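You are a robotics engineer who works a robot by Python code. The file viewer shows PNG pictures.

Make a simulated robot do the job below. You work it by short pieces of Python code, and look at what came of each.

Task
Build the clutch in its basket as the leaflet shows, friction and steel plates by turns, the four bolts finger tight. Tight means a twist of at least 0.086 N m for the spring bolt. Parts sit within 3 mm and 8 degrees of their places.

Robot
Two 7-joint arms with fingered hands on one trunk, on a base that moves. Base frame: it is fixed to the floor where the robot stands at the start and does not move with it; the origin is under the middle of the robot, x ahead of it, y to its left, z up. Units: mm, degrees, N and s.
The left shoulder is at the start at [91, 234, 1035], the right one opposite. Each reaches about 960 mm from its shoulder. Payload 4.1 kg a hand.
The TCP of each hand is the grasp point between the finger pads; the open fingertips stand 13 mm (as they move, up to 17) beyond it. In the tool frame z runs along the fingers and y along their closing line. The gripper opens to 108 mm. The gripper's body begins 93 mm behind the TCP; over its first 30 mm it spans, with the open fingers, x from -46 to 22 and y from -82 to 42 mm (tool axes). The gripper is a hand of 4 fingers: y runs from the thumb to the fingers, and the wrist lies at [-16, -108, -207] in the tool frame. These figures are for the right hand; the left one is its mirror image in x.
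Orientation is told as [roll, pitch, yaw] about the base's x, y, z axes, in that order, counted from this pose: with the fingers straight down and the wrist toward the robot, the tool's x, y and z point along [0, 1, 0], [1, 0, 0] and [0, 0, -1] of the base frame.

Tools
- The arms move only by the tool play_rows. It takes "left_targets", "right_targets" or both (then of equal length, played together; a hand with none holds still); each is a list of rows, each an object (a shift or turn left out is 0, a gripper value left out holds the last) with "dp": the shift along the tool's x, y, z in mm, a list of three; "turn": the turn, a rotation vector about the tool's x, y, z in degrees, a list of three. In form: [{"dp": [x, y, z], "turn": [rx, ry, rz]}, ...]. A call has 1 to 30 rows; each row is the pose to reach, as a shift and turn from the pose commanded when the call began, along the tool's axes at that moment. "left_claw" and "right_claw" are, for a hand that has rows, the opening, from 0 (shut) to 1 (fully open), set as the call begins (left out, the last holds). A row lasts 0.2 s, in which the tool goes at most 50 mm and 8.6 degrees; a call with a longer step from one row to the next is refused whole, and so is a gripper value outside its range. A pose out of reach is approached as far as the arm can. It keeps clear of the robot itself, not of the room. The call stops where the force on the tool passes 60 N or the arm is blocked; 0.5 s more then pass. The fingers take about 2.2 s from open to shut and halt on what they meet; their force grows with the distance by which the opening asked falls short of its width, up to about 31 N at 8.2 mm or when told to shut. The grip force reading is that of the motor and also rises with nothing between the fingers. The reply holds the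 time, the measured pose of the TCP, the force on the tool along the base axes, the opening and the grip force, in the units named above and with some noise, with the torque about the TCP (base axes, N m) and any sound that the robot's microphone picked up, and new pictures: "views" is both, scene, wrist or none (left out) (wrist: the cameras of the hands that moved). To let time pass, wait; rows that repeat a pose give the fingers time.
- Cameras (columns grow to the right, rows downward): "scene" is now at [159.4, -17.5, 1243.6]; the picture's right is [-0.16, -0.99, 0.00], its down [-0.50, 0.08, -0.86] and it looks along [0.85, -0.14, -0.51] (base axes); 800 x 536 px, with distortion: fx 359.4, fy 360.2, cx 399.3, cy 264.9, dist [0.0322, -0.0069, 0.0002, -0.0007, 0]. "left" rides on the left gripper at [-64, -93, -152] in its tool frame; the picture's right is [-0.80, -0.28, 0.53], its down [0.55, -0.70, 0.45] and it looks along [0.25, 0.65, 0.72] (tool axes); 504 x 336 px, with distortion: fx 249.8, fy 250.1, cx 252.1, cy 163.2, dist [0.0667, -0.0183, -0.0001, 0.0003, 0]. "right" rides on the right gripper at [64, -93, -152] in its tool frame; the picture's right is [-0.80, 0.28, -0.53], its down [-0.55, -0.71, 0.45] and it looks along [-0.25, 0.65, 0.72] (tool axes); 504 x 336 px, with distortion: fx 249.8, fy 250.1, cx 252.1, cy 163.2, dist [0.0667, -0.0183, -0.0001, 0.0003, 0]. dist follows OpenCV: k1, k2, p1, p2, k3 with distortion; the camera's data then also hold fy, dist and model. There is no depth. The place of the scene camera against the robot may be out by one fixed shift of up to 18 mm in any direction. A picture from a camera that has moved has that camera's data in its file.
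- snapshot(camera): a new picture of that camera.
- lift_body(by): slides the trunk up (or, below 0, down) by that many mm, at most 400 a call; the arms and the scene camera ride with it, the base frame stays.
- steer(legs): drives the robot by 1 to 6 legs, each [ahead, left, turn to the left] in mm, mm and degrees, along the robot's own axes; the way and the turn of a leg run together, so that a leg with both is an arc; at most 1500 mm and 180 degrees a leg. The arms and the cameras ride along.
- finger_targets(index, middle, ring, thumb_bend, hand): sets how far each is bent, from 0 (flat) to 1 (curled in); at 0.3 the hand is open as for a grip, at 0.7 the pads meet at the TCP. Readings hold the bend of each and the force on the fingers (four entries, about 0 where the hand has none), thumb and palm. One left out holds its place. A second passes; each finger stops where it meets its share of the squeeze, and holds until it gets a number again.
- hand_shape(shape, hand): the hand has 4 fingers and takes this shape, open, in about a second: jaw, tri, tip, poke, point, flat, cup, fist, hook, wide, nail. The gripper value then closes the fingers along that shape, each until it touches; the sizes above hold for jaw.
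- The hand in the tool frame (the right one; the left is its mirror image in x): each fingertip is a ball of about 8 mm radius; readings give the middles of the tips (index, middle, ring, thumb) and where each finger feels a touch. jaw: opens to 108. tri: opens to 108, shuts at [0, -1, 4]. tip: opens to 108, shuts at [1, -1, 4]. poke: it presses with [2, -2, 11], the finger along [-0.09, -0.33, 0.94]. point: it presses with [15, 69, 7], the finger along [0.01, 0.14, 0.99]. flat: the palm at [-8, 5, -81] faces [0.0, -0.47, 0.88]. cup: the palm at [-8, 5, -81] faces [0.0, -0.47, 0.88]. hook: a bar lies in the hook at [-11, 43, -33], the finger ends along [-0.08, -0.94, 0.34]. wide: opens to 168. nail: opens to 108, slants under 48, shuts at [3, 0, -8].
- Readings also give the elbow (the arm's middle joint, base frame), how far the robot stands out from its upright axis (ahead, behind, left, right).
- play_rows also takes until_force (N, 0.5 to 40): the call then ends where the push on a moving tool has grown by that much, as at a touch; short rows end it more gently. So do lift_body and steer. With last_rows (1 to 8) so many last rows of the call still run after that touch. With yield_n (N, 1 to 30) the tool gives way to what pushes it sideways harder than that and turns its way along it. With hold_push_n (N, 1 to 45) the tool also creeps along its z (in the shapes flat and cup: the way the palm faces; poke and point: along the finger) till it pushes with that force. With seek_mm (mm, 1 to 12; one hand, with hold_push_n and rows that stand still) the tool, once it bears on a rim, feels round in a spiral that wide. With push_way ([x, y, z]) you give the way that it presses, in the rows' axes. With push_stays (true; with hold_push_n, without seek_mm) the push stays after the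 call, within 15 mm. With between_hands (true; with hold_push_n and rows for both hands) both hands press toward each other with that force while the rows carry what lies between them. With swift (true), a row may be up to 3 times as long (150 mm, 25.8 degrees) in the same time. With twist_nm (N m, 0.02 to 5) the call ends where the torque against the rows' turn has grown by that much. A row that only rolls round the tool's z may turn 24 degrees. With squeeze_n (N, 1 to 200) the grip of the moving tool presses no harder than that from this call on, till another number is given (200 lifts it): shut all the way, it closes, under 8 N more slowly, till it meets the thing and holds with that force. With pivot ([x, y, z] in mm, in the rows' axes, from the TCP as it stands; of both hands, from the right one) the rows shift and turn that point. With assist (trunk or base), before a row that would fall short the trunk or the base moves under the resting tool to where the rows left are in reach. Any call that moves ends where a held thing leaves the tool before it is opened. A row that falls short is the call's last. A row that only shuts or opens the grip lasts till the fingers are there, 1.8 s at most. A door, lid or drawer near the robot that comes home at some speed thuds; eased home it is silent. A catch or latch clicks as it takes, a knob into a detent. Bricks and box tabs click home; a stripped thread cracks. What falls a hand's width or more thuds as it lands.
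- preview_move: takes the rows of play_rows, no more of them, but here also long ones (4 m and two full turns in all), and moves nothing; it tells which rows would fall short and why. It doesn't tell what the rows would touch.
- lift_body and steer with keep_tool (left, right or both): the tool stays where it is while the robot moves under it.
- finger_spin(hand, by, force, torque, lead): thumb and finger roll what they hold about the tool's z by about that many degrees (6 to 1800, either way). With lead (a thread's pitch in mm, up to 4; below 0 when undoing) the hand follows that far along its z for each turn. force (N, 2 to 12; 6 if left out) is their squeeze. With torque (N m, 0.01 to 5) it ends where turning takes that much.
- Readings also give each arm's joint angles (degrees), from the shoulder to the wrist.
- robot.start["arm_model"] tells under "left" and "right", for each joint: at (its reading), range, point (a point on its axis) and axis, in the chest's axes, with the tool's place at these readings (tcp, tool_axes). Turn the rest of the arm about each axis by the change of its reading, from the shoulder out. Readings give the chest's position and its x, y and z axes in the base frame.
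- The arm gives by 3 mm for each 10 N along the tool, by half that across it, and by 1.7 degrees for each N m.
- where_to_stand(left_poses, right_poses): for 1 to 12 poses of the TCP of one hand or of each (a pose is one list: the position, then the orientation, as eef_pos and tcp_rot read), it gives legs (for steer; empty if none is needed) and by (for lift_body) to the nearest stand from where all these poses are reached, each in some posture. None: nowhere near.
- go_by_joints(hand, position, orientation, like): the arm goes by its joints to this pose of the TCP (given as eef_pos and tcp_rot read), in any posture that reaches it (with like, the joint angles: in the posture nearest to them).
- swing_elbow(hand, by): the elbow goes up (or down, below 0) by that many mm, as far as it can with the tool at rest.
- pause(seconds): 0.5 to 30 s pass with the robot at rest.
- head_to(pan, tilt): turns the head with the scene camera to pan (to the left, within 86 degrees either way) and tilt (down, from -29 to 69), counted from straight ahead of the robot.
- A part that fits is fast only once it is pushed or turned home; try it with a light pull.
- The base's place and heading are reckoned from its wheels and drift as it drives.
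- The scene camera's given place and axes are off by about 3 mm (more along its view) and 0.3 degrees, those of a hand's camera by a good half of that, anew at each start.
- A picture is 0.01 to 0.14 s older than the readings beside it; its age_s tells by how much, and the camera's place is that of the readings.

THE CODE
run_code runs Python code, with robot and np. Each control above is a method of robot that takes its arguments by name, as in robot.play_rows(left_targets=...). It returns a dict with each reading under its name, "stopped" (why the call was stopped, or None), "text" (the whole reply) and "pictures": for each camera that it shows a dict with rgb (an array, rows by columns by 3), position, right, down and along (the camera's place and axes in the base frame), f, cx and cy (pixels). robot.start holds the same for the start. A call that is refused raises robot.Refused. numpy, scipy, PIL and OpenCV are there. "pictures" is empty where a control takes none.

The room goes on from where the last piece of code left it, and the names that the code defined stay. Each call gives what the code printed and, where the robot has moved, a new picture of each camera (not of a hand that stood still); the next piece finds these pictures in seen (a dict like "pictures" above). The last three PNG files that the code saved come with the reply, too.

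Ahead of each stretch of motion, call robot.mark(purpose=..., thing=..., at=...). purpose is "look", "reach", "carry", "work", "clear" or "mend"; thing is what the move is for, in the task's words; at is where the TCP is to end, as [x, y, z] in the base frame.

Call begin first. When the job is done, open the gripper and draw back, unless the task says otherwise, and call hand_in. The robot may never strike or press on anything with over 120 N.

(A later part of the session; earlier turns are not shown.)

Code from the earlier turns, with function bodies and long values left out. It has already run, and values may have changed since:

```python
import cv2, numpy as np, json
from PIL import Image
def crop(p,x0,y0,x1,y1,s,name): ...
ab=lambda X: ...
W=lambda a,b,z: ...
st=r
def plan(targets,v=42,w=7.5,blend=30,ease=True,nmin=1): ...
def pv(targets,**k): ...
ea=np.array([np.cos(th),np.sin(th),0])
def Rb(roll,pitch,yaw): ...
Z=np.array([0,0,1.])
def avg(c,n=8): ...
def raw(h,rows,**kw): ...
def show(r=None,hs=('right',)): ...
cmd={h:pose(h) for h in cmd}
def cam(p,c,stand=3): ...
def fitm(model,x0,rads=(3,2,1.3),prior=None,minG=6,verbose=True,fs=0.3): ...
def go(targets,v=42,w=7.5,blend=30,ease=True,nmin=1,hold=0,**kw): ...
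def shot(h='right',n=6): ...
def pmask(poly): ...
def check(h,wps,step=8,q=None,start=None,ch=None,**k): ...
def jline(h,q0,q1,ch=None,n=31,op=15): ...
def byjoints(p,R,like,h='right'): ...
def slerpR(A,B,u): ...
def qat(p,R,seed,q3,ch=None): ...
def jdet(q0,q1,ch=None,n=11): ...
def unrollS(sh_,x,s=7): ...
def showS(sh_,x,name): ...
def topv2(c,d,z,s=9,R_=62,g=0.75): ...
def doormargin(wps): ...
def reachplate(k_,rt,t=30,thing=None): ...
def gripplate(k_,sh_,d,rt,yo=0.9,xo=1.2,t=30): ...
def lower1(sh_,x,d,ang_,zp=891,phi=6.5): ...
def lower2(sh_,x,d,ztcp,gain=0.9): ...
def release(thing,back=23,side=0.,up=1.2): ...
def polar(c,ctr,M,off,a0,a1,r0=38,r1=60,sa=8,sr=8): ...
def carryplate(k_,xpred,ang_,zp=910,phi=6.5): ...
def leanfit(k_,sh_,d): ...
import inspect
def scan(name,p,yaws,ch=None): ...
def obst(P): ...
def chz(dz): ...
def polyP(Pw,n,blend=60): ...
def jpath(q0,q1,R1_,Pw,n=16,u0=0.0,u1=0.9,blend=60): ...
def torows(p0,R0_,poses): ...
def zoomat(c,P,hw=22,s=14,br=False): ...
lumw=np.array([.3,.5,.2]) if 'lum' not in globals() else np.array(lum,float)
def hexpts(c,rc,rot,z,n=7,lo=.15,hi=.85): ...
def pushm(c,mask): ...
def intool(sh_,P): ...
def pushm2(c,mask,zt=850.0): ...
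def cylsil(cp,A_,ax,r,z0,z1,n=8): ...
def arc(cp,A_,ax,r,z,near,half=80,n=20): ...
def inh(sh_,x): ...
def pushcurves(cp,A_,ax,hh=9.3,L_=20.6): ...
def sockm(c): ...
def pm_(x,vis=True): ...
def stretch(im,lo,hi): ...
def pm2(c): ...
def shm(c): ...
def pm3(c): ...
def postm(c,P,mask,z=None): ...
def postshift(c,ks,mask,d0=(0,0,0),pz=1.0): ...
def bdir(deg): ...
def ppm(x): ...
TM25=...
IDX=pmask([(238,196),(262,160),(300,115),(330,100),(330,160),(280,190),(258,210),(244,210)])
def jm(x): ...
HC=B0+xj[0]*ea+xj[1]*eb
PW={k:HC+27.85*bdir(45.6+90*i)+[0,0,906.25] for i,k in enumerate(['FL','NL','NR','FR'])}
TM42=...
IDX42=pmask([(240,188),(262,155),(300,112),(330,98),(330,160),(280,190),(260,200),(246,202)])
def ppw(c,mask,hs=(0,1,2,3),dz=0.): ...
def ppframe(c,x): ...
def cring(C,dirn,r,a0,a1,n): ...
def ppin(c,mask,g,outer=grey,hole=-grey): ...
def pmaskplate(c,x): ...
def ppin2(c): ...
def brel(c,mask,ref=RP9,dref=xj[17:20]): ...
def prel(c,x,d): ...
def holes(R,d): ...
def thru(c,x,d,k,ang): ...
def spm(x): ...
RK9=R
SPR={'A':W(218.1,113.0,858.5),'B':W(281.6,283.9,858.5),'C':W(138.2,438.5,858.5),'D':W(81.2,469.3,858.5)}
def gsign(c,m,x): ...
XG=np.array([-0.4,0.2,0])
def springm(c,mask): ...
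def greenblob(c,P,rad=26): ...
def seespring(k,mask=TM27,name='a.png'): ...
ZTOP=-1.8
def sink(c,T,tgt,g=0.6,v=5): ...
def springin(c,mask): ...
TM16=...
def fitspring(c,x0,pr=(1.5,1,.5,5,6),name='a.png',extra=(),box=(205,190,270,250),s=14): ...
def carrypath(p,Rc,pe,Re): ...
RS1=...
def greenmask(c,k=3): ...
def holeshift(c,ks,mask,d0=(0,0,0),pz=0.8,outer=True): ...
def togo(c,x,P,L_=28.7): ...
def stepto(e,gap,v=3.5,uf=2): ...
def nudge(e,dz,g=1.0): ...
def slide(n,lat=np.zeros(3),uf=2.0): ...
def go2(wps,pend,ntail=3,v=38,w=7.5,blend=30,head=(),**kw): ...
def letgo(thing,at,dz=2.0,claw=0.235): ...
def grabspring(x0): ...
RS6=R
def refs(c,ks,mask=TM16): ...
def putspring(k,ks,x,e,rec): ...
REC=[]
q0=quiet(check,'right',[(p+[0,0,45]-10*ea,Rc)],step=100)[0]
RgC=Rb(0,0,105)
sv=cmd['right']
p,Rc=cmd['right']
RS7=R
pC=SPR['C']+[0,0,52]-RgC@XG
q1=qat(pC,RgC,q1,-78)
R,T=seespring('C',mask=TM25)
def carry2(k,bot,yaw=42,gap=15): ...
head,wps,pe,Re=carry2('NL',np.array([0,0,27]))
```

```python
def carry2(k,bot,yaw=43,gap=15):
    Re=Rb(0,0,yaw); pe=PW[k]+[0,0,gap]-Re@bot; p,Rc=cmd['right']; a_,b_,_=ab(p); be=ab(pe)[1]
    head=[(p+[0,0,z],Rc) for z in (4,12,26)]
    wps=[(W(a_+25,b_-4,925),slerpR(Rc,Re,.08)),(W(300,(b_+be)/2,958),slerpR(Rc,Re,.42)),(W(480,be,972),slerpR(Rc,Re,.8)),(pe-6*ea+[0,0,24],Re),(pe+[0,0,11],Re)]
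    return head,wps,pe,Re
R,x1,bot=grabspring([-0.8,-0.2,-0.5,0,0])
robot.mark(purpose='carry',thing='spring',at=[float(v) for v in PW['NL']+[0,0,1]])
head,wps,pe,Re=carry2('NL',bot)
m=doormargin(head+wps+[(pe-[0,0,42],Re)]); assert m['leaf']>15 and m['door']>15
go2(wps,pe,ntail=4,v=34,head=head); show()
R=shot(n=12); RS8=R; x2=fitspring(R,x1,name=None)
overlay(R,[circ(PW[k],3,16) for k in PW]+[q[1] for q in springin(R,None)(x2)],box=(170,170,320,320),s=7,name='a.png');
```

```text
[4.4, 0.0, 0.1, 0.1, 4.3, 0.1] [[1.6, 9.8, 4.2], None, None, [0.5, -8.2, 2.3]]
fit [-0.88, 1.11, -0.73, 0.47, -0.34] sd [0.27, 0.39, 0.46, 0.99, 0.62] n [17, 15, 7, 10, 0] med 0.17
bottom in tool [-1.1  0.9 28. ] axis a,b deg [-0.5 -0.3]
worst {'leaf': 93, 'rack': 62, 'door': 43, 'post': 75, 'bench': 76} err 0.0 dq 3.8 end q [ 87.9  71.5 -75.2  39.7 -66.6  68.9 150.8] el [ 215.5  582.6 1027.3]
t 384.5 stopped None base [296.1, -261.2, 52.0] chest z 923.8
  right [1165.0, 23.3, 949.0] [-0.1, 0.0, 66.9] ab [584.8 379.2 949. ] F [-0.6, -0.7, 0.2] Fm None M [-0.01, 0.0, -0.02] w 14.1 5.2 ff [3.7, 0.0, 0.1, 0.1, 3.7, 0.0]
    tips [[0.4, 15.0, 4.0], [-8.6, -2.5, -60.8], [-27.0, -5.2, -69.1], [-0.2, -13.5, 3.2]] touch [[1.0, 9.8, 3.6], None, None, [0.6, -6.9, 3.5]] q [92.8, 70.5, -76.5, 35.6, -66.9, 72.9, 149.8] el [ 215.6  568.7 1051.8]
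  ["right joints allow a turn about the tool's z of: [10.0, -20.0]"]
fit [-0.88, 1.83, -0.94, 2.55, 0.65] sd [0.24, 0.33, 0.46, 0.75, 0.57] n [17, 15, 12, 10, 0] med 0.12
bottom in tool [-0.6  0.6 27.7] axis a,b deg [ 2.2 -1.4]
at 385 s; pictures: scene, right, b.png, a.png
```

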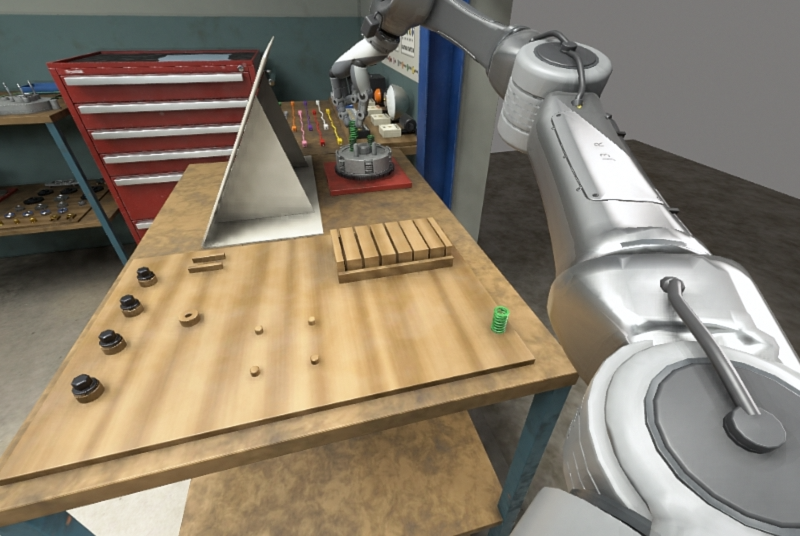

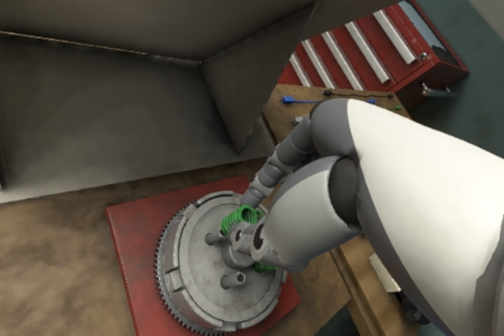

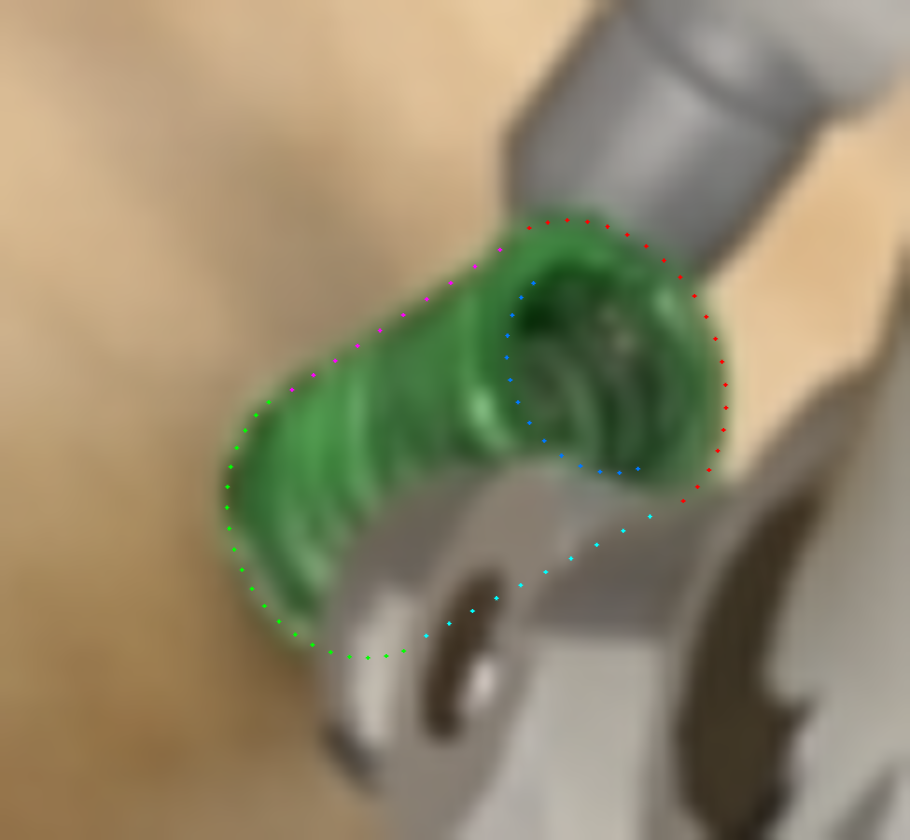

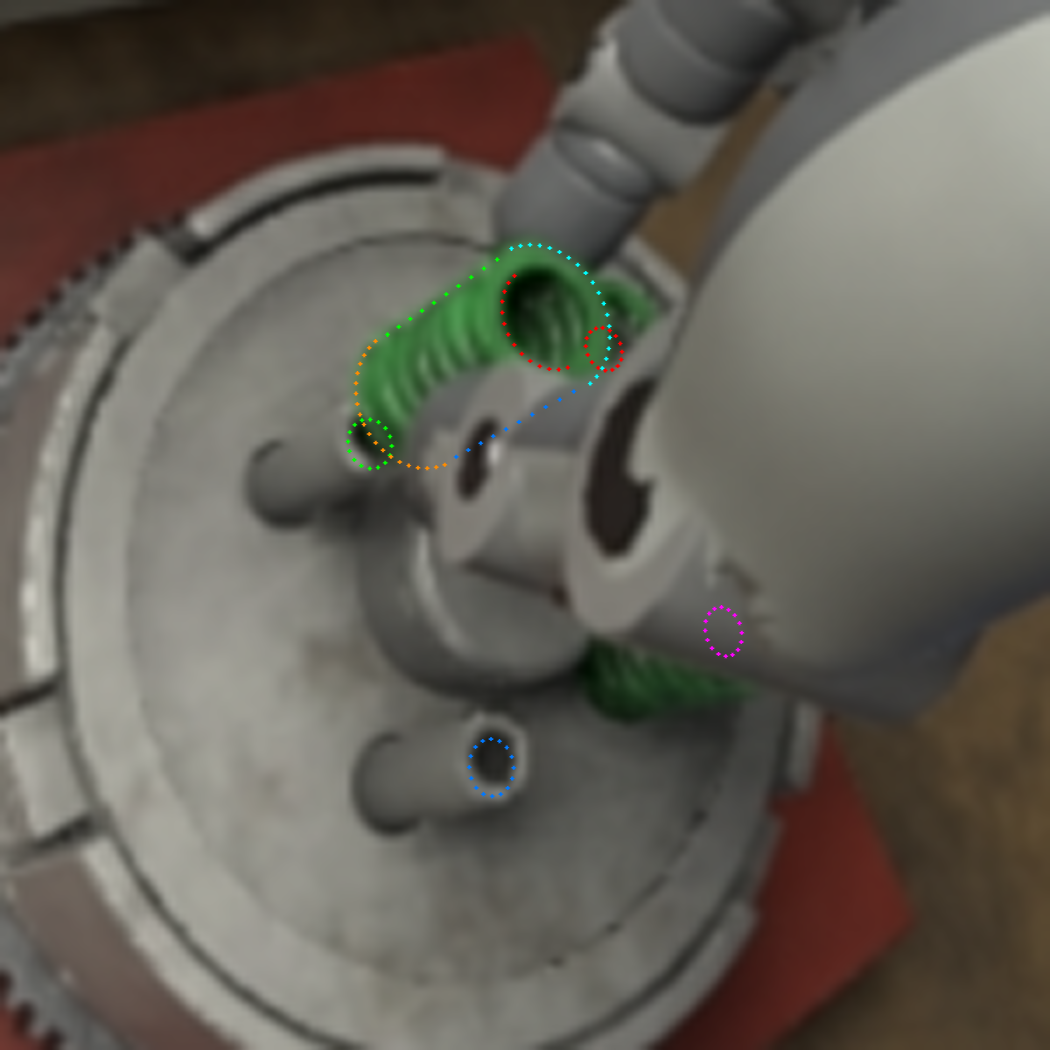

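```python
HMs=pmask([(226,222),(232,203),(240,195),(262,160),(300,115),(330,100),(504,100),(504,336),(300,290),(240,275),(226,250)])
def ringm(c,C,mask):
    return [(c,circ(C,48.18,90),-lumw,mask),(c,circ(C,55.85,90),lumw,mask)]
cal=[(RK9,['FL','NL','FR'],TM42|IDX42),(RS1,['NL','NR'],HMs),(RS6,['FL','NL','NR'],HMs),(REC[0],['FL','NL','NR'],HMs),(RS7,['FL','NL','NR','FR'],TM25|IDX)]
out=[]
for c,ks,mk in cal:
    dd,_=holeshift(c,ks,TM16 if mk is HMs else mk,outer=False); gm=greenmask(c)|mk
    y=fitm(lambda y:ringm(c,HC+dd+y,gm),[0,0,882.3],rads=(2,1.3,1.0),minG=2.5,prior=[2,2,2]); out.append(y)
out=np.array(out); print(out.mean(0),out.std(0)); PRC=HC+out.mean(0)
def refs(c,ks,mask=TM16,d0=(0,0,0)):
    gm=greenmask(c)|HMs|mask
    def m(y): return [(c,circ(PW[k]+y,3.0,24),-lumw,mask) for k in ks]+[(c,q[1][::2],q[2],q[3]) for q in ringm(c,PRC+y,gm)]
    return fitm(m,d0,rads=(3,2,1.3,1.0),minG=2.5,prior=[4,4,1.0]),m
dd,m=refs(R,['NR']); e=togo(R,x2,PW['NL']+dd)
overlay(R,[q[1] for q in m(dd)]+[circ(PW['NL']+dd,3,16),circ(PW['NL']+dd,4.8,16)],box=(170,170,320,330),s=7,name='a.png');
```

```text
fit [0.29, 0.49, 0.02] sd [0.34, 0.11, 0.56] n [24, 24, 24] med 0.1
fit [-0.04, -0.07, 882.73] sd [0.11, 0.08, 0.26] n [73, 69] med 0.1
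fit [-0.01, -0.47, 0.13] sd [0.27, 0.21, 0.64] n [24, 24] med 0.1
fit [0.13, -0.33, 882.39] sd [0.11, 0.1, 0.31] n [54, 49] med 0.11
fit [0.36, 0.98, 0.32] sd [0.19, 0.09, 0.48] n [24, 24, 24] med 0.1
fit [0.03, -0.27, 882.35] sd [0.07, 0.06, 0.21] n [78, 74] med 0.1
fit [0.53, -0.34, 0.2] sd [0.19, 0.09, 0.46] n [24, 24, 24] med 0.1
fit [-0.07, -0.26, 882.72] sd [0.07, 0.06, 0.21] n [75, 70] med 0.1
fit [0.38, -0.18, 0.28] sd [0.22, 0.09, 0.49] n [24, 24, 24, 24] med 0.2
fit [-0.13, -0.12, 882.84] sd [0.08, 0.07, 0.23] n [77, 81] med 0.1
[ -0.   -0.2 882.6] [0.1 0.1 0.2]
fit [0.59, 1.22, -0.12] sd [0.2, 0.1, 0.42] n [17, 29, 31] med 0.1
to go a,b,z [  1.8   1.  -15.2]
at 385 s; pictures: a.png
```

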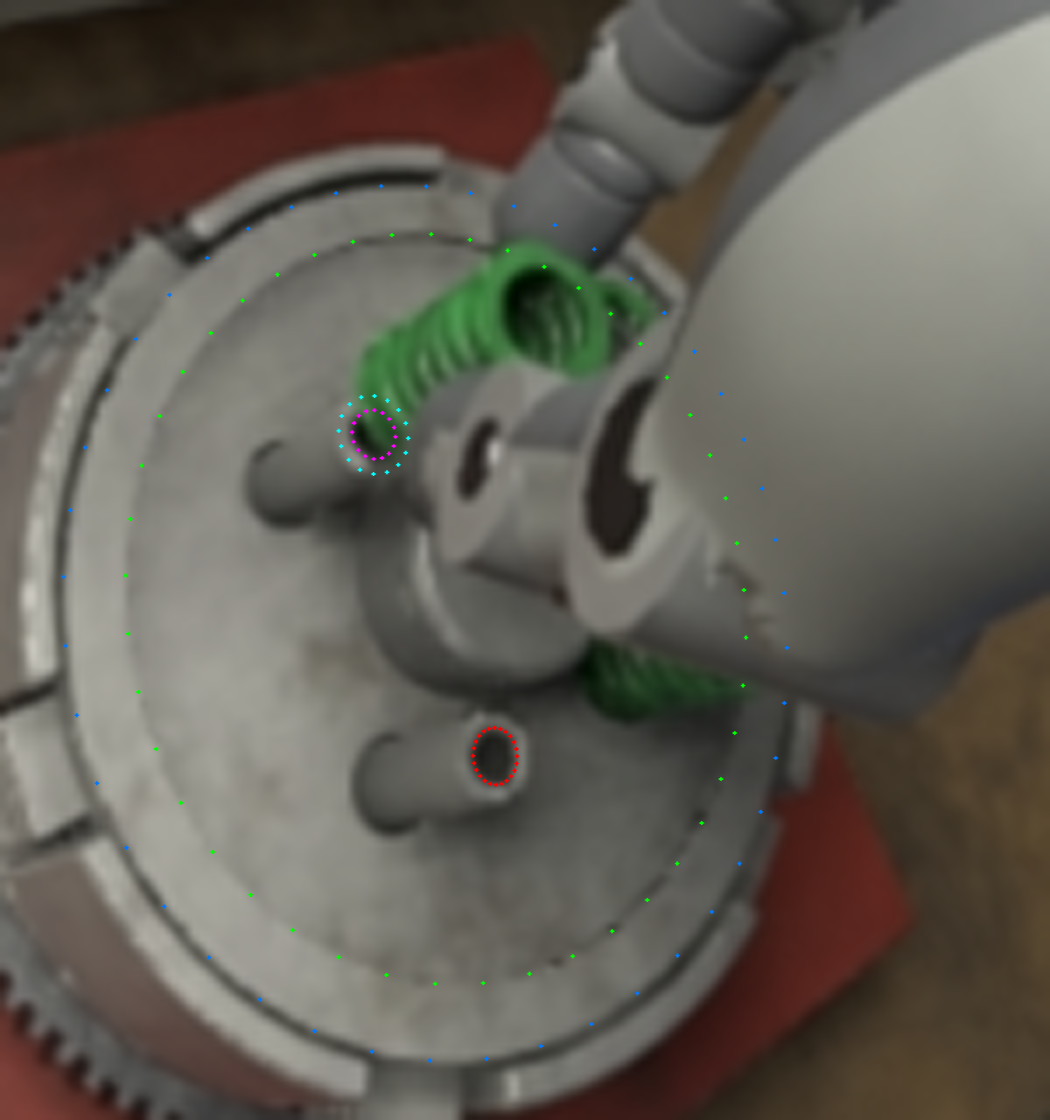

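```python
def stepto2(c,x,e,gap,L_=28.7,gt=0.8,v=3,uf=2):
    A_,ax=inh(c,x); Bp_=A_+ax*L_; rv=np.cross(ax,-Z)*gt
    if np.linalg.norm(rv)<np.radians(0.9): rv*=0
    Q=Rot.from_rotvec(rv).as_matrix(); p,Rc=cmd['right']; v_=c['tp']-Bp_; e=e+[0,0,gap]+Q@v_-v_
    go({'right':[(p+e*[1,1,0.35],Q@Rc),(p+e,Q@Rc)]},v=v,w=1.5,ease=False,blend=1,until_force=uf); print(st['stopped'],st['right_contact_force'])
def putspring(k,ks,c,x,e,rec):
    stepto2(c,x,e,2.6)
    c=shot(n=12); x=fitspring(c,x,name=None); dd,m=refs(c,ks); e=togo(c,x,PW[k]+dd); rec.append(c)
    overlay(c,[q[1] for q in m(dd)]+[q[1] for q in springin(c,None)(x)]+cylsil(c['position'],PW[k]+dd,-Z,4.8,0,26),box=(150,150,320,320),s=6,name='b.png')
    h=np.hypot(e[0],e[1])
    if h>1.6: return c,x,e,False
    slide(-e[2]+25.5,e*(0.65 if h>0.5 else 0.3))
    c=shot(n=8); x=fitspring(c,x,name=None,pr=(2,1.5,2,10,15)); dd,m=refs(c,ks); e=togo(c,x,PW[k]+dd); rec.append(c)
    overlay(c,[q[1] for q in m(dd)]+[q[1] for q in springin(c,None)(x)],box=(150,150,320,320),s=6,name='a.png'); return c,x,e,e[2]>22
R,x3,e,ok=putspring('NL',['NR'],R,x2,e,REC); print(ok)
```

```text
None [0.0, 0.6, 0.1]
fit [-0.83, 1.82, -1.06, 2.63, 0.74] sd [0.24, 0.33, 0.47, 0.72, 0.55] n [17, 15, 13, 10, 0] med 0.17
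bottom in tool [-0.5  0.5 27.6] axis a,b deg [ 0.8 -0.1]
fit [0.02, -0.2, -0.32] sd [0.19, 0.1, 0.4] n [6, 29, 30] med 0.1
to go a,b,z [ 0.1 -0.3 -2.7]
t 388.9 stopped None base [296.1, -261.2, 52.0] chest z 923.8
  right [1166.8, 21.1, 907.6] [-0.2, -2.0, 66.9] ab [585.6 382.  907.6] F [1.2, 1.5, 0.0] Fm None M [0.02, 0.0, -0.02] w 14.4 5.3 ff [4.6, 0.1, 0.1, 0.0, 3.3, 0.1]
    tips [[0.0, 15.4, 4.1], [-8.6, -2.5, -60.8], [-27.0, -5.2, -69.1], [0.1, -12.5, 3.1]] touch [[1.2, 10.0, 4.1], None, None, [0.6, -6.0, 3.4]] q [86.8, 74.0, -74.8, 43.8, -65.7, 65.8, 151.7] el [ 211.   597.6 1030.6]
  ["right joints allow a turn about the tool's z of: [10.0, -20.0]"]
fit [-0.78, 2.33, -1.89, 2.46, -2.12] sd [0.51, 0.75, 1.15, 0.88, 0.73] n [19, 13, 13, 10, 0] med 0.2
bottom in tool [-1.8  1.1 26.8] axis a,b deg [-1.3 -1.9]
fit [-0.01, 1.09, 0.1] sd [0.2, 0.11, 0.4] n [0, 25, 28] med 0.11
to go a,b,z [-0.6 -0.9 25.1]
True
at 389 s; pictures: scene, right, b.png, a.png
```

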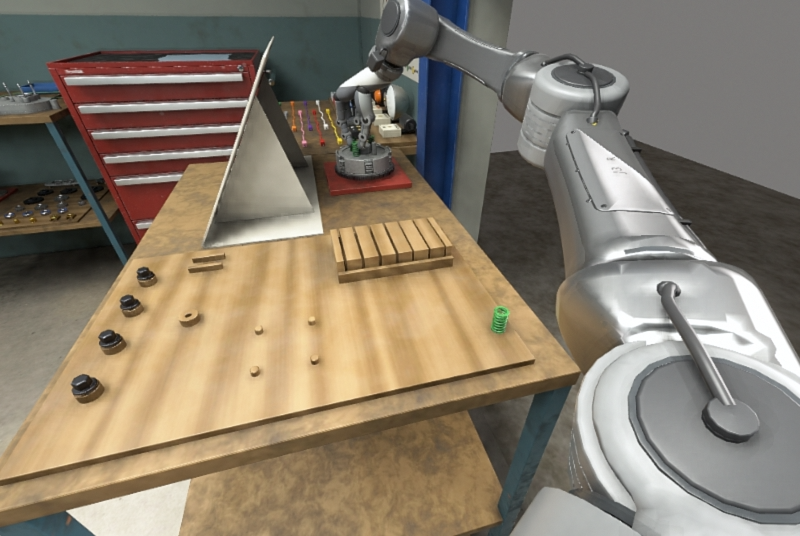

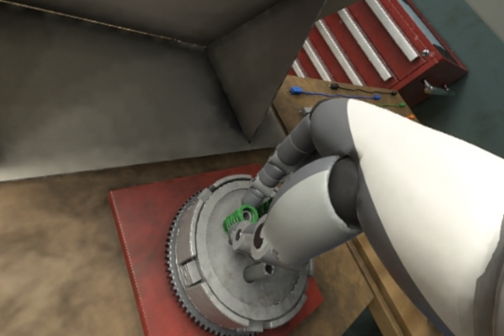

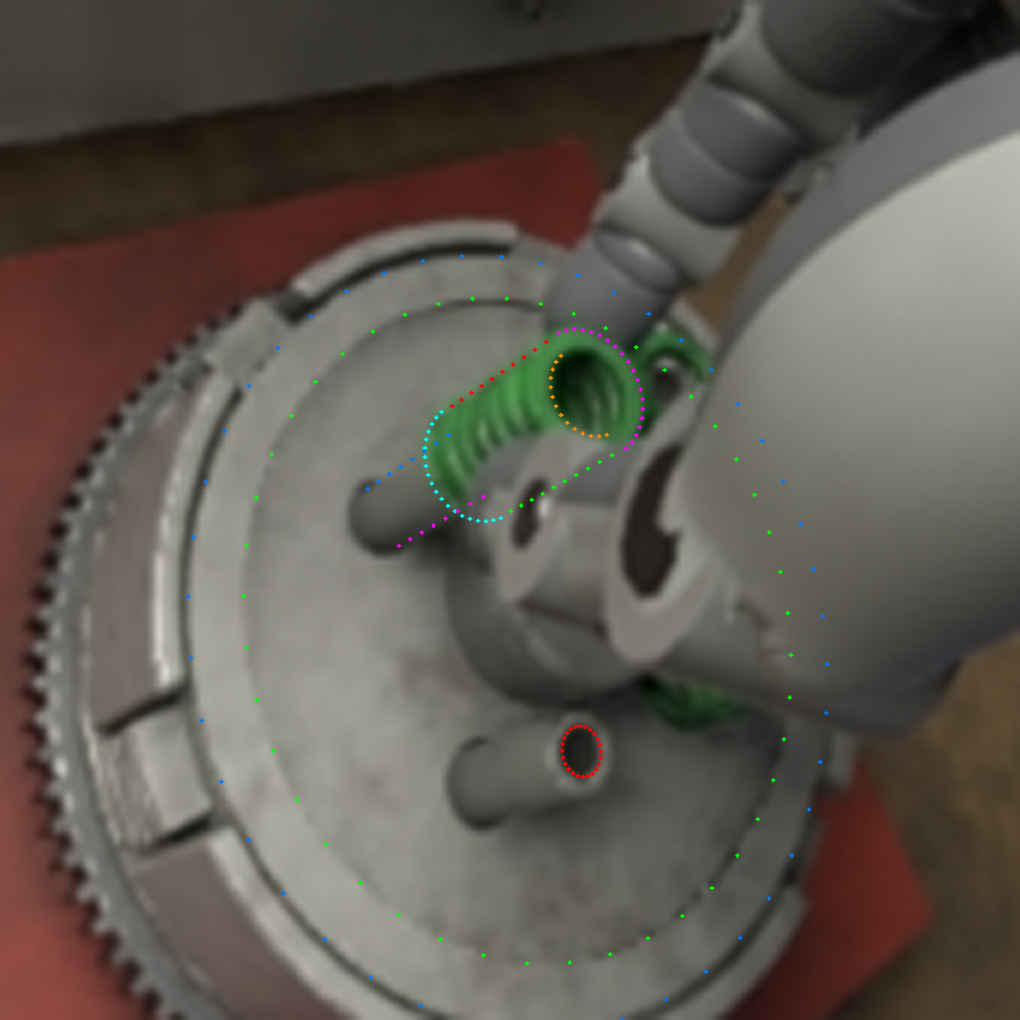

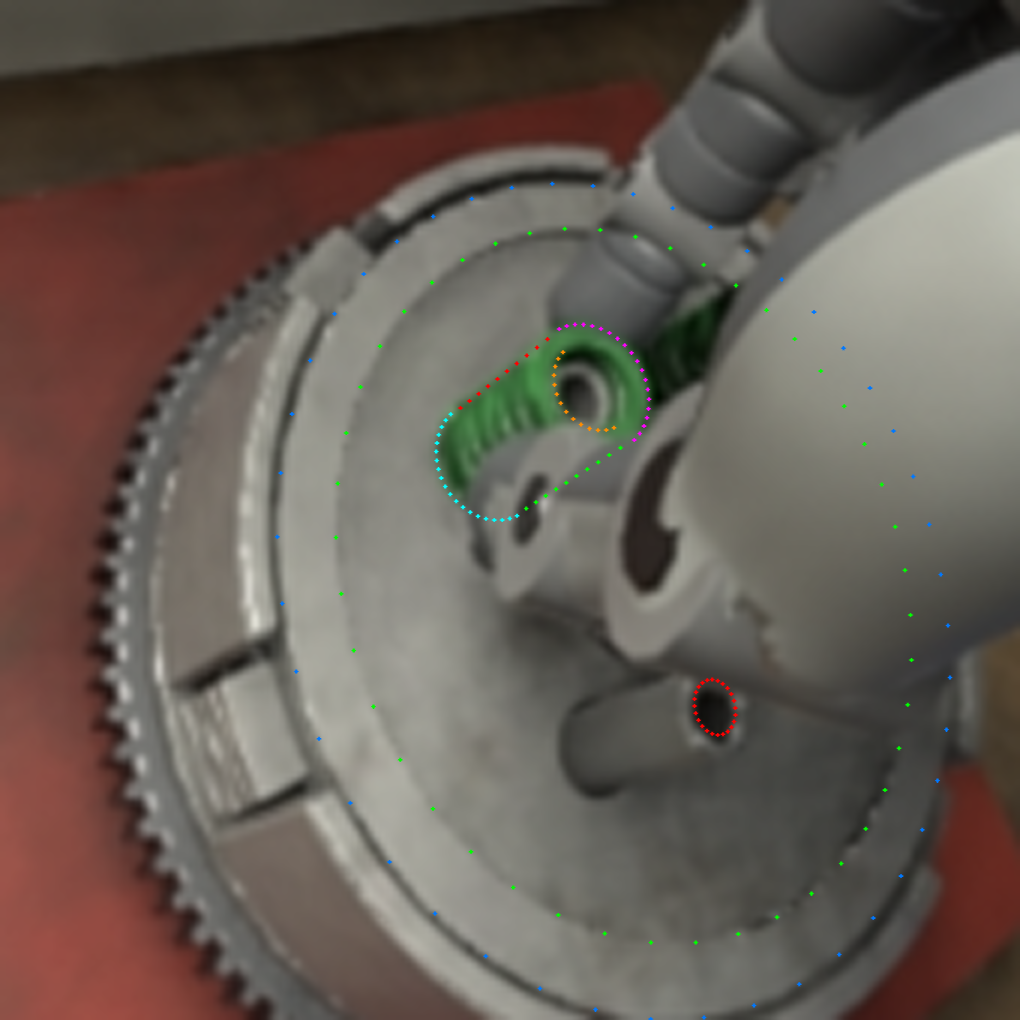

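```python
xD=fitm(springm(RS7 if False else cam(avg('scene',6),'scene'),None),[82,470,0.3],rads=(3,2,1.3),minG=4,prior=[5,5,.3]); SPR['D']=W(xD[0]-.7,xD[1]-.8,858.3)
Rg=Rb(0,0,122); pre=SPR['D']+[0,0,19]-Rg@XG; p,Rc=cmd['right']; p1=p+[0,0,27]
wps=[(p1+[0,0,14]-14*ea,Rc),(W(470,395,958),slerpR(Rc,Rg,.25)),(W(270,440,950),slerpR(Rc,Rg,.66)),(pre+[0,0,34]+10*ea,Rg),(pre+[0,0,10],Rg)]
m=doormargin([(p1,Rc)]+wps+[(pre-[0,0,22],Rg)]); r=pv({'right':[(p1,Rc)]+wps+[(pre-[0,0,22],Rg)]},v=38)
assert m['door']>15 and 'every row' in r['text']
letgo('spring',p1,dz=1.0,claw=0.245)
R=shot(n=6); RS9=R; Image.fromarray(crop(R,170,170,310,320,6)).save('b.png')
robot.mark(purpose='reach',thing='spring',at=[float(v) for v in SPR['D']-[0,0,2]])
go2(wps,pre); show()
R,T=seespring('D',mask=TM25)
```

```text
fit [81.83, 470.24, 0.28] sd [0.32, 0.25, 0.3] n [20, 20, 14, 10, 10] med 0.1
worst {'leaf': 105, 'rack': 96, 'door': 31, 'post': 80, 'bench': 65} err 0.0 dq 2.7 end q [ 76.4 129.7 -80.2 131.2 -33.7  73.8  93.5] el [ -75.   803.  1079.3]
18 every row is in reach
right fingertips at the last pose, as now bent (base frame): [[729.0, -256.0, 851.0], [749.0, -258.0, 916.0], [761.0, -245.0, 924.0], [752.0, -272.0, 852.0]]
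None [-0.5, 0.1, -0.1]
[0.1, 0.0, 0.0, 0.1, 0.1, 0.0] [0.1, 0.1, 0.1] []
t 396.1 stopped None base [296.1, -261.2, 52.0] chest z 923.0
  right [741.5, -264.1, 879.0] [-0.2, -0.1, 145.8] ab [ 81.  469.5 879. ] F [0.0, 0.0, -0.9] Fm None M [-0.03, -0.01, 0.02] w 26.5 0.1 ff [0.1, 0.0, 0.0, 0.0, 0.0, 0.0]
    tips [[1.2, 20.6, 3.9], [-9.8, -3.3, -50.7], [-26.3, -6.6, -59.3], [-0.8, -22.1, 2.9]] touch None q [77.6, 129.6, -77.7, 129.6, -32.2, 76.4, 95.2] el [ -76.6  804.3 1076.1]
  ["right joints allow a turn about the tool's z of: [70.0, -160.0]"]
fit [81.76, 468.93, -0.55] sd [0.11, 0.4, 0.63] n [19, 20, 14, 10, 3] med 0.18
tp [ 81.1 470.5 877.3] cmd [ 80.9 469.8 877.3] top in tool [-1.4  1.  19.4]
at 396 s; pictures: scene, right, b.png, a.png
```

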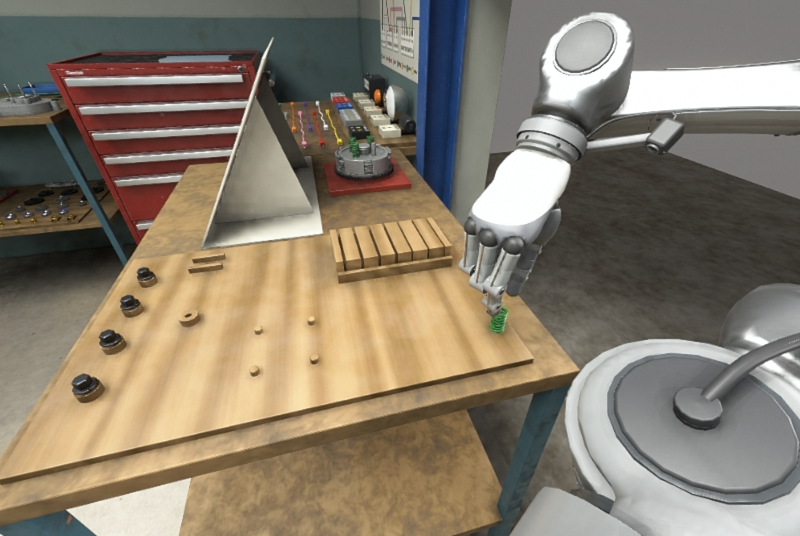

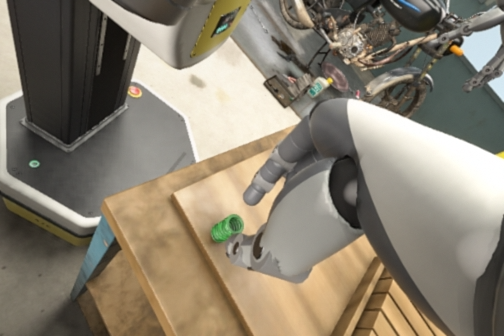

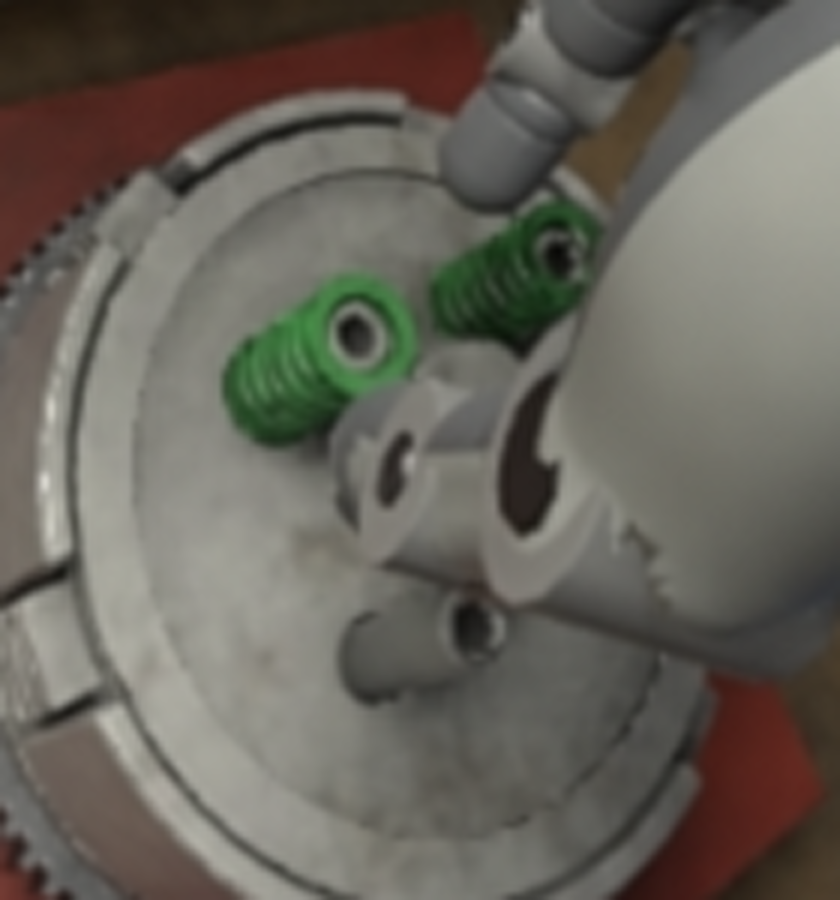

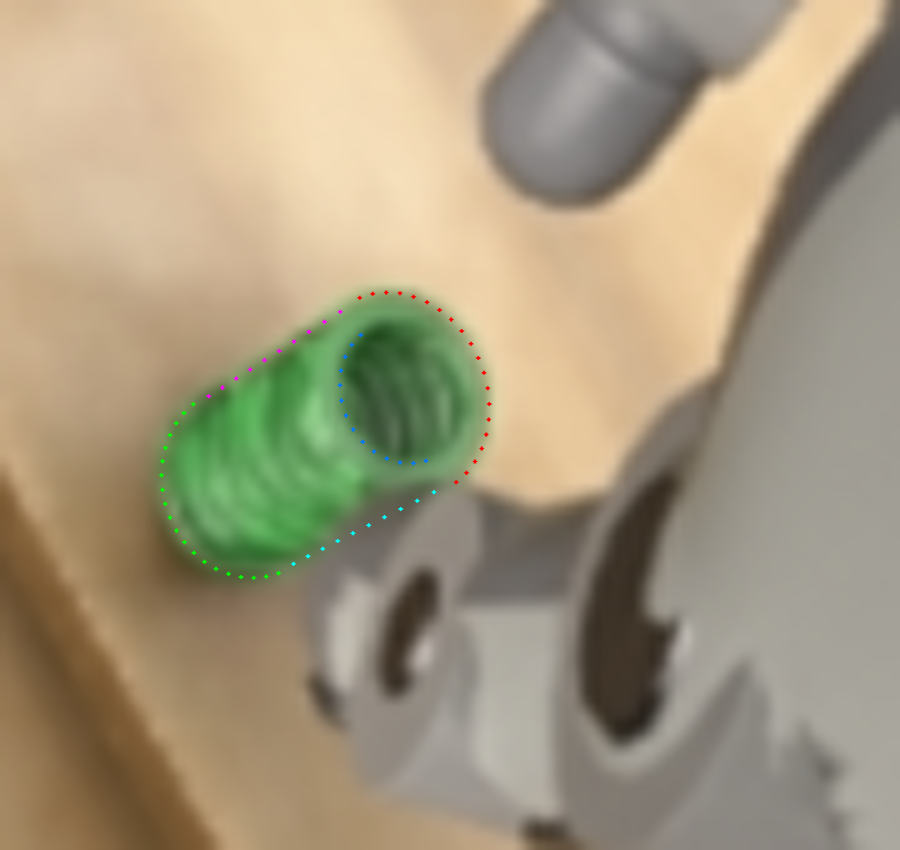

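```python
sink(R,T,[-0.5,0.1,ZTOP],g=0.8); R,T=seespring('D',mask=TM25); t_=intool(R,T)
if abs(t_[0]+0.4)<1.2 and abs(t_[1]-0.1)<1.3 and -2.5<t_[2]<0.6:
    R,x1,bot=grabspring([t_[0],t_[1],t_[2],0,0])
    robot.mark(purpose='carry',thing='spring',at=[float(v) for v in PW['NR']+[0,0,3]])
    head,wps,pe,Re=carry2('NR',bot,yaw=41)
    m=doormargin(head+wps+[(pe-[0,0,42],Re)]); assert m['leaf']>15 and m['door']>12
    go2(wps,pe,ntail=4,v=36,head=head); show()
    R=shot(n=12); RS10=R; x2=fitspring(R,x1,name=None)
    dd,m=refs(R,['NL']); e=togo(R,x2,PW['NR']+dd)
    overlay(R,[q[1] for q in m(dd)]+[q[1] for q in springin(R,None)(x2)]+[circ(PW['NR']+dd,3,16)],box=(140,140,300,300),s=7,name='a.png')
```

```text
None [0.1, 0.1, 0.0, 0.1, 0.1, 0.1]
fit [81.62, 468.31, -0.56] sd [0.11, 0.45, 0.62] n [20, 17, 8, 10, 4] med 0.2
tp [ 81.1 466.9 856.2] cmd [ 81.3 468.7 856.2] top in tool [ 0.3 -1.4 -1.8]
at 398 s; pictures: scene, right, a.png
```

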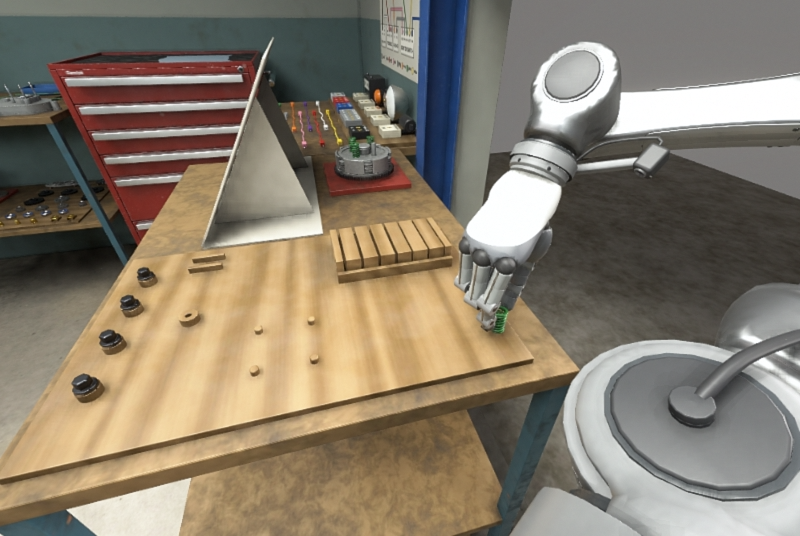

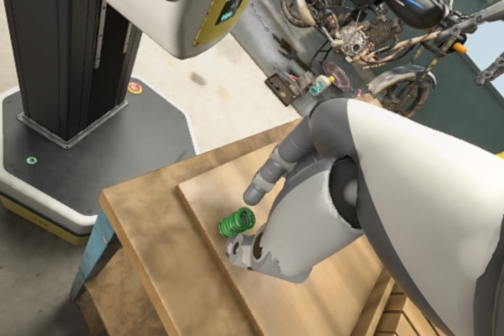

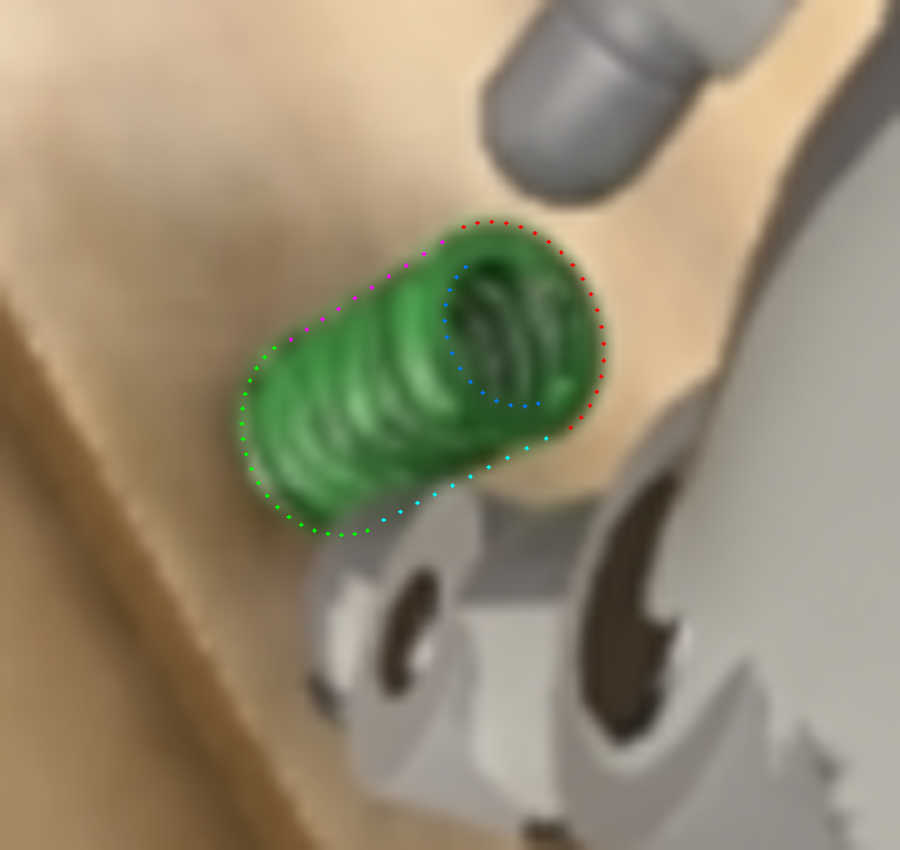

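```python
raw('right',[{'dp':[0.4,-0.8,-0.5]}])
R,x1,bot=grabspring([-0.2,-0.3,-1.4,0,0])
robot.mark(purpose='carry',thing='spring',at=[float(v) for v in PW['NR']+[0,0,3]])
head,wps,pe,Re=carry2('NR',bot,yaw=41)
m=doormargin(head+wps+[(pe-[0,0,42],Re)]); assert m['leaf']>15 and m['door']>12
go2(wps,pe,ntail=4,v=36,head=head); show()
R=shot(n=12); RS10=R; x2=fitspring(R,x1,name=None)
dd,m=refs(R,['NL']); e=togo(R,x2,PW['NR']+dd)
overlay(R,[q[1] for q in m(dd)]+[q[1] for q in springin(R,None)(x2)]+[circ(PW['NR']+dd,3,16)],box=(140,140,300,300),s=7,name='a.png');
```

```text
[4.6, 0.0, 0.0, 0.1, 4.7, 0.0] [[-0.3, 6.7, 3.1], None, None, [0.2, -8.6, 3.0]]
fit [-0.77, -0.07, -1.39, 1.27, -0.69] sd [0.26, 0.38, 0.47, 0.95, 0.63] n [16, 15, 7, 10, 0] med 0.17
bottom in tool [-1.1 -0.7 27.3] axis a,b deg [-1.4 -0.5]
worst {'leaf': 128, 'rack': 99, 'door': 23, 'post': 72, 'bench': 75} err 0.0 dq 3.6 end q [ 85.   74.3 -71.5  39.9 -68.2  69.7 150. ] el [ 208.6  599.9 1023.1]
t 406.1 stopped None base [296.1, -261.2, 52.0] chest z 924.1
  right [1183.9, -10.9, 949.7] [0.1, -0.2, 65.3] ab [588.2 418.2 949.7] F [-0.6, 0.8, 0.1] Fm None M [-0.02, -0.01, -0.03] w 13.4 5.0 ff [4.3, 0.1, 0.1, 0.0, 4.5, 0.1]
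    tips [[0.6, 13.0, 4.5], [-9.9, -3.3, -61.2], [-26.7, -4.8, -68.6], [-0.4, -15.1, 3.3]] touch [[0.6, 7.9, 3.4], None, None, [-0.3, -9.7, 3.1]] q [90.3, 72.5, -71.2, 34.1, -69.9, 74.8, 148.2] el [ 210.3  586.1 1043.7]
  ["right joints allow a turn about the tool's z of: [10.0, -10.0]"]
fit [-1.03, 0.45, -1.49, 1.4, 0.59] sd [0.25, 0.35, 0.47, 0.87, 0.64] n [14, 15, 8, 10, 0] med 0.19
bottom in tool [-0.7 -0.3 27.2] axis a,b deg [ 1.4 -0.4]
fit [0.04, 1.37, -0.28] sd [0.18, 0.21, 0.52] n [24, 25, 28] med 0.2
to go a,b,z [ -0.2   1.4 -15.8]
at 406 s; pictures: scene, right, b.png, a.png
```

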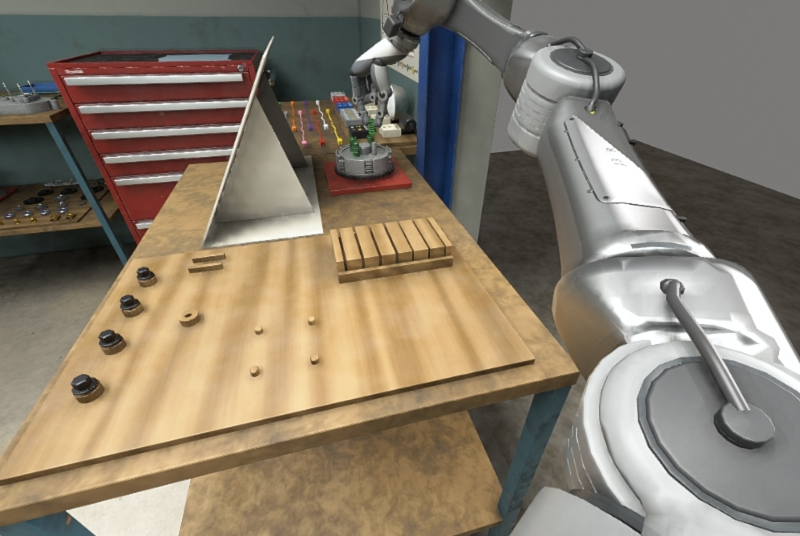

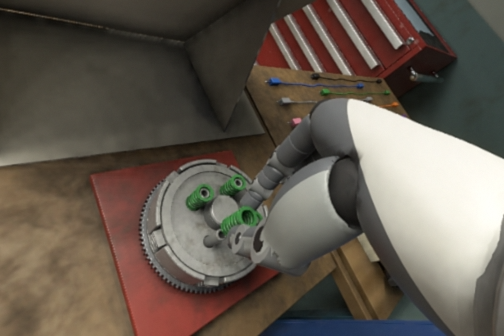

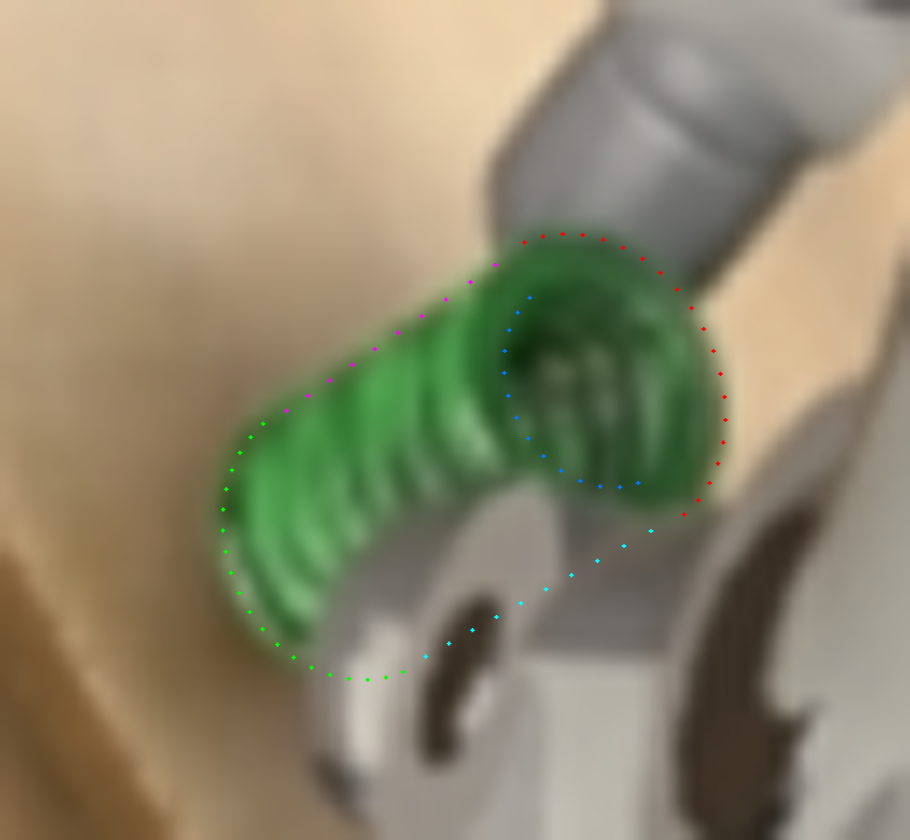

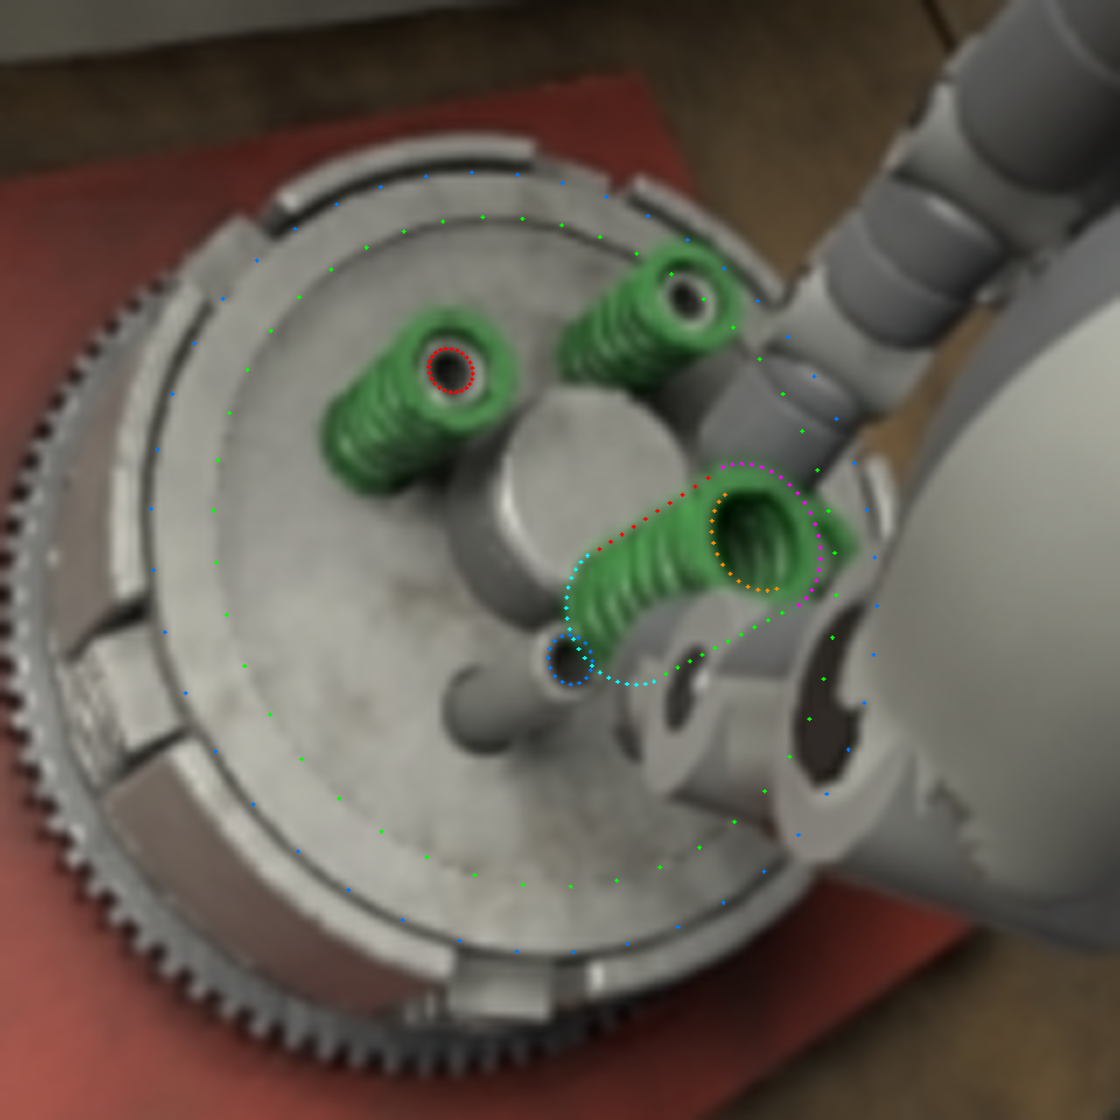

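```python
src=inspect.getsource(putspring).replace('25.5','DEPTH'); DEPTH=24.3; exec(src)
dd,m=refs(R,['NL','FL']); e=togo(R,x2,PW['NR']+dd)
R,x3,e,ok=putspring('NR',['NL','FL'],R,x2,e,REC); print(ok)
```

```text
fit [0.05, 1.37, -0.32] sd [0.17, 0.2, 0.46] n [24, 24, 25, 28] med 0.2
to go a,b,z [ -0.2   1.4 -15.9]
None [-0.4, 0.1, 1.1]
fit [-1.04, 0.38, -1.57, 2.12, 1.06] sd [0.24, 0.35, 0.46, 0.8, 0.55] n [16, 15, 8, 10, 0] med 0.1
bottom in tool [-0.5 -0.7 27.1] axis a,b deg [ 1.3 -0.2]
fit [-0.24, 0.2, 0.24] sd [0.18, 0.21, 0.44] n [24, 24, 25, 27] med 0.2
to go a,b,z [ 1.5 -0.6 -2.4]
t 409.4 stopped stopped in row 7 (right hand): the force on the tool changed by as much as was asked; the commanded pose now lies on the row's line, as far along as the tool got base [296.1, -261.2, 52.0] chest z 924.1
  right [1183.6, -14.9, 929.5] [-0.2, -0.9, 65.0] ab [586.3 421.7 929.5] F [-0.3, 0.2, 0.3] Fm None M [0.05, 0.0, -0.02] w 10.7 5.2 ff [4.2, 0.0, 0.1, 0.0, 4.4, 0.0]
    tips [[1.2, 11.8, 4.4], [-10.3, -2.7, -62.2], [-26.7, -4.8, -68.6], [-0.4, -15.1, 3.3]] touch [[0.4, 7.8, 4.1], None, None, [-0.2, -8.4, 3.7]] q [87.2, 74.7, -70.4, 39.0, -69.4, 71.4, 149.8] el [ 207.   597.1 1032.2]
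  ["right joints allow a turn about the tool's z of: [10.0, -20.0]", "stopped in row 7 (right hand): the force on the tool changed by as much as was asked; the commanded pose now lies on the row's line, as far along as the tool got"]
fit [-0.08, 1.11, -4.21, 0.46, -1.28] sd [0.49, 0.74, 1.17, 0.99, 0.58] n [17, 13, 14, 10, 0] med 0.12
bottom in tool [-0.7  0.9 24.5] axis a,b deg [-1.4 -0.9]
fit [0.66, 0.46, 0.06] sd [0.17, 0.22, 0.43] n [24, 24, 25, 26] med 0.21
to go a,b,z [-0.4 -0.3  0.6]
False
at 409 s; pictures: scene, right, b.png, a.png
```

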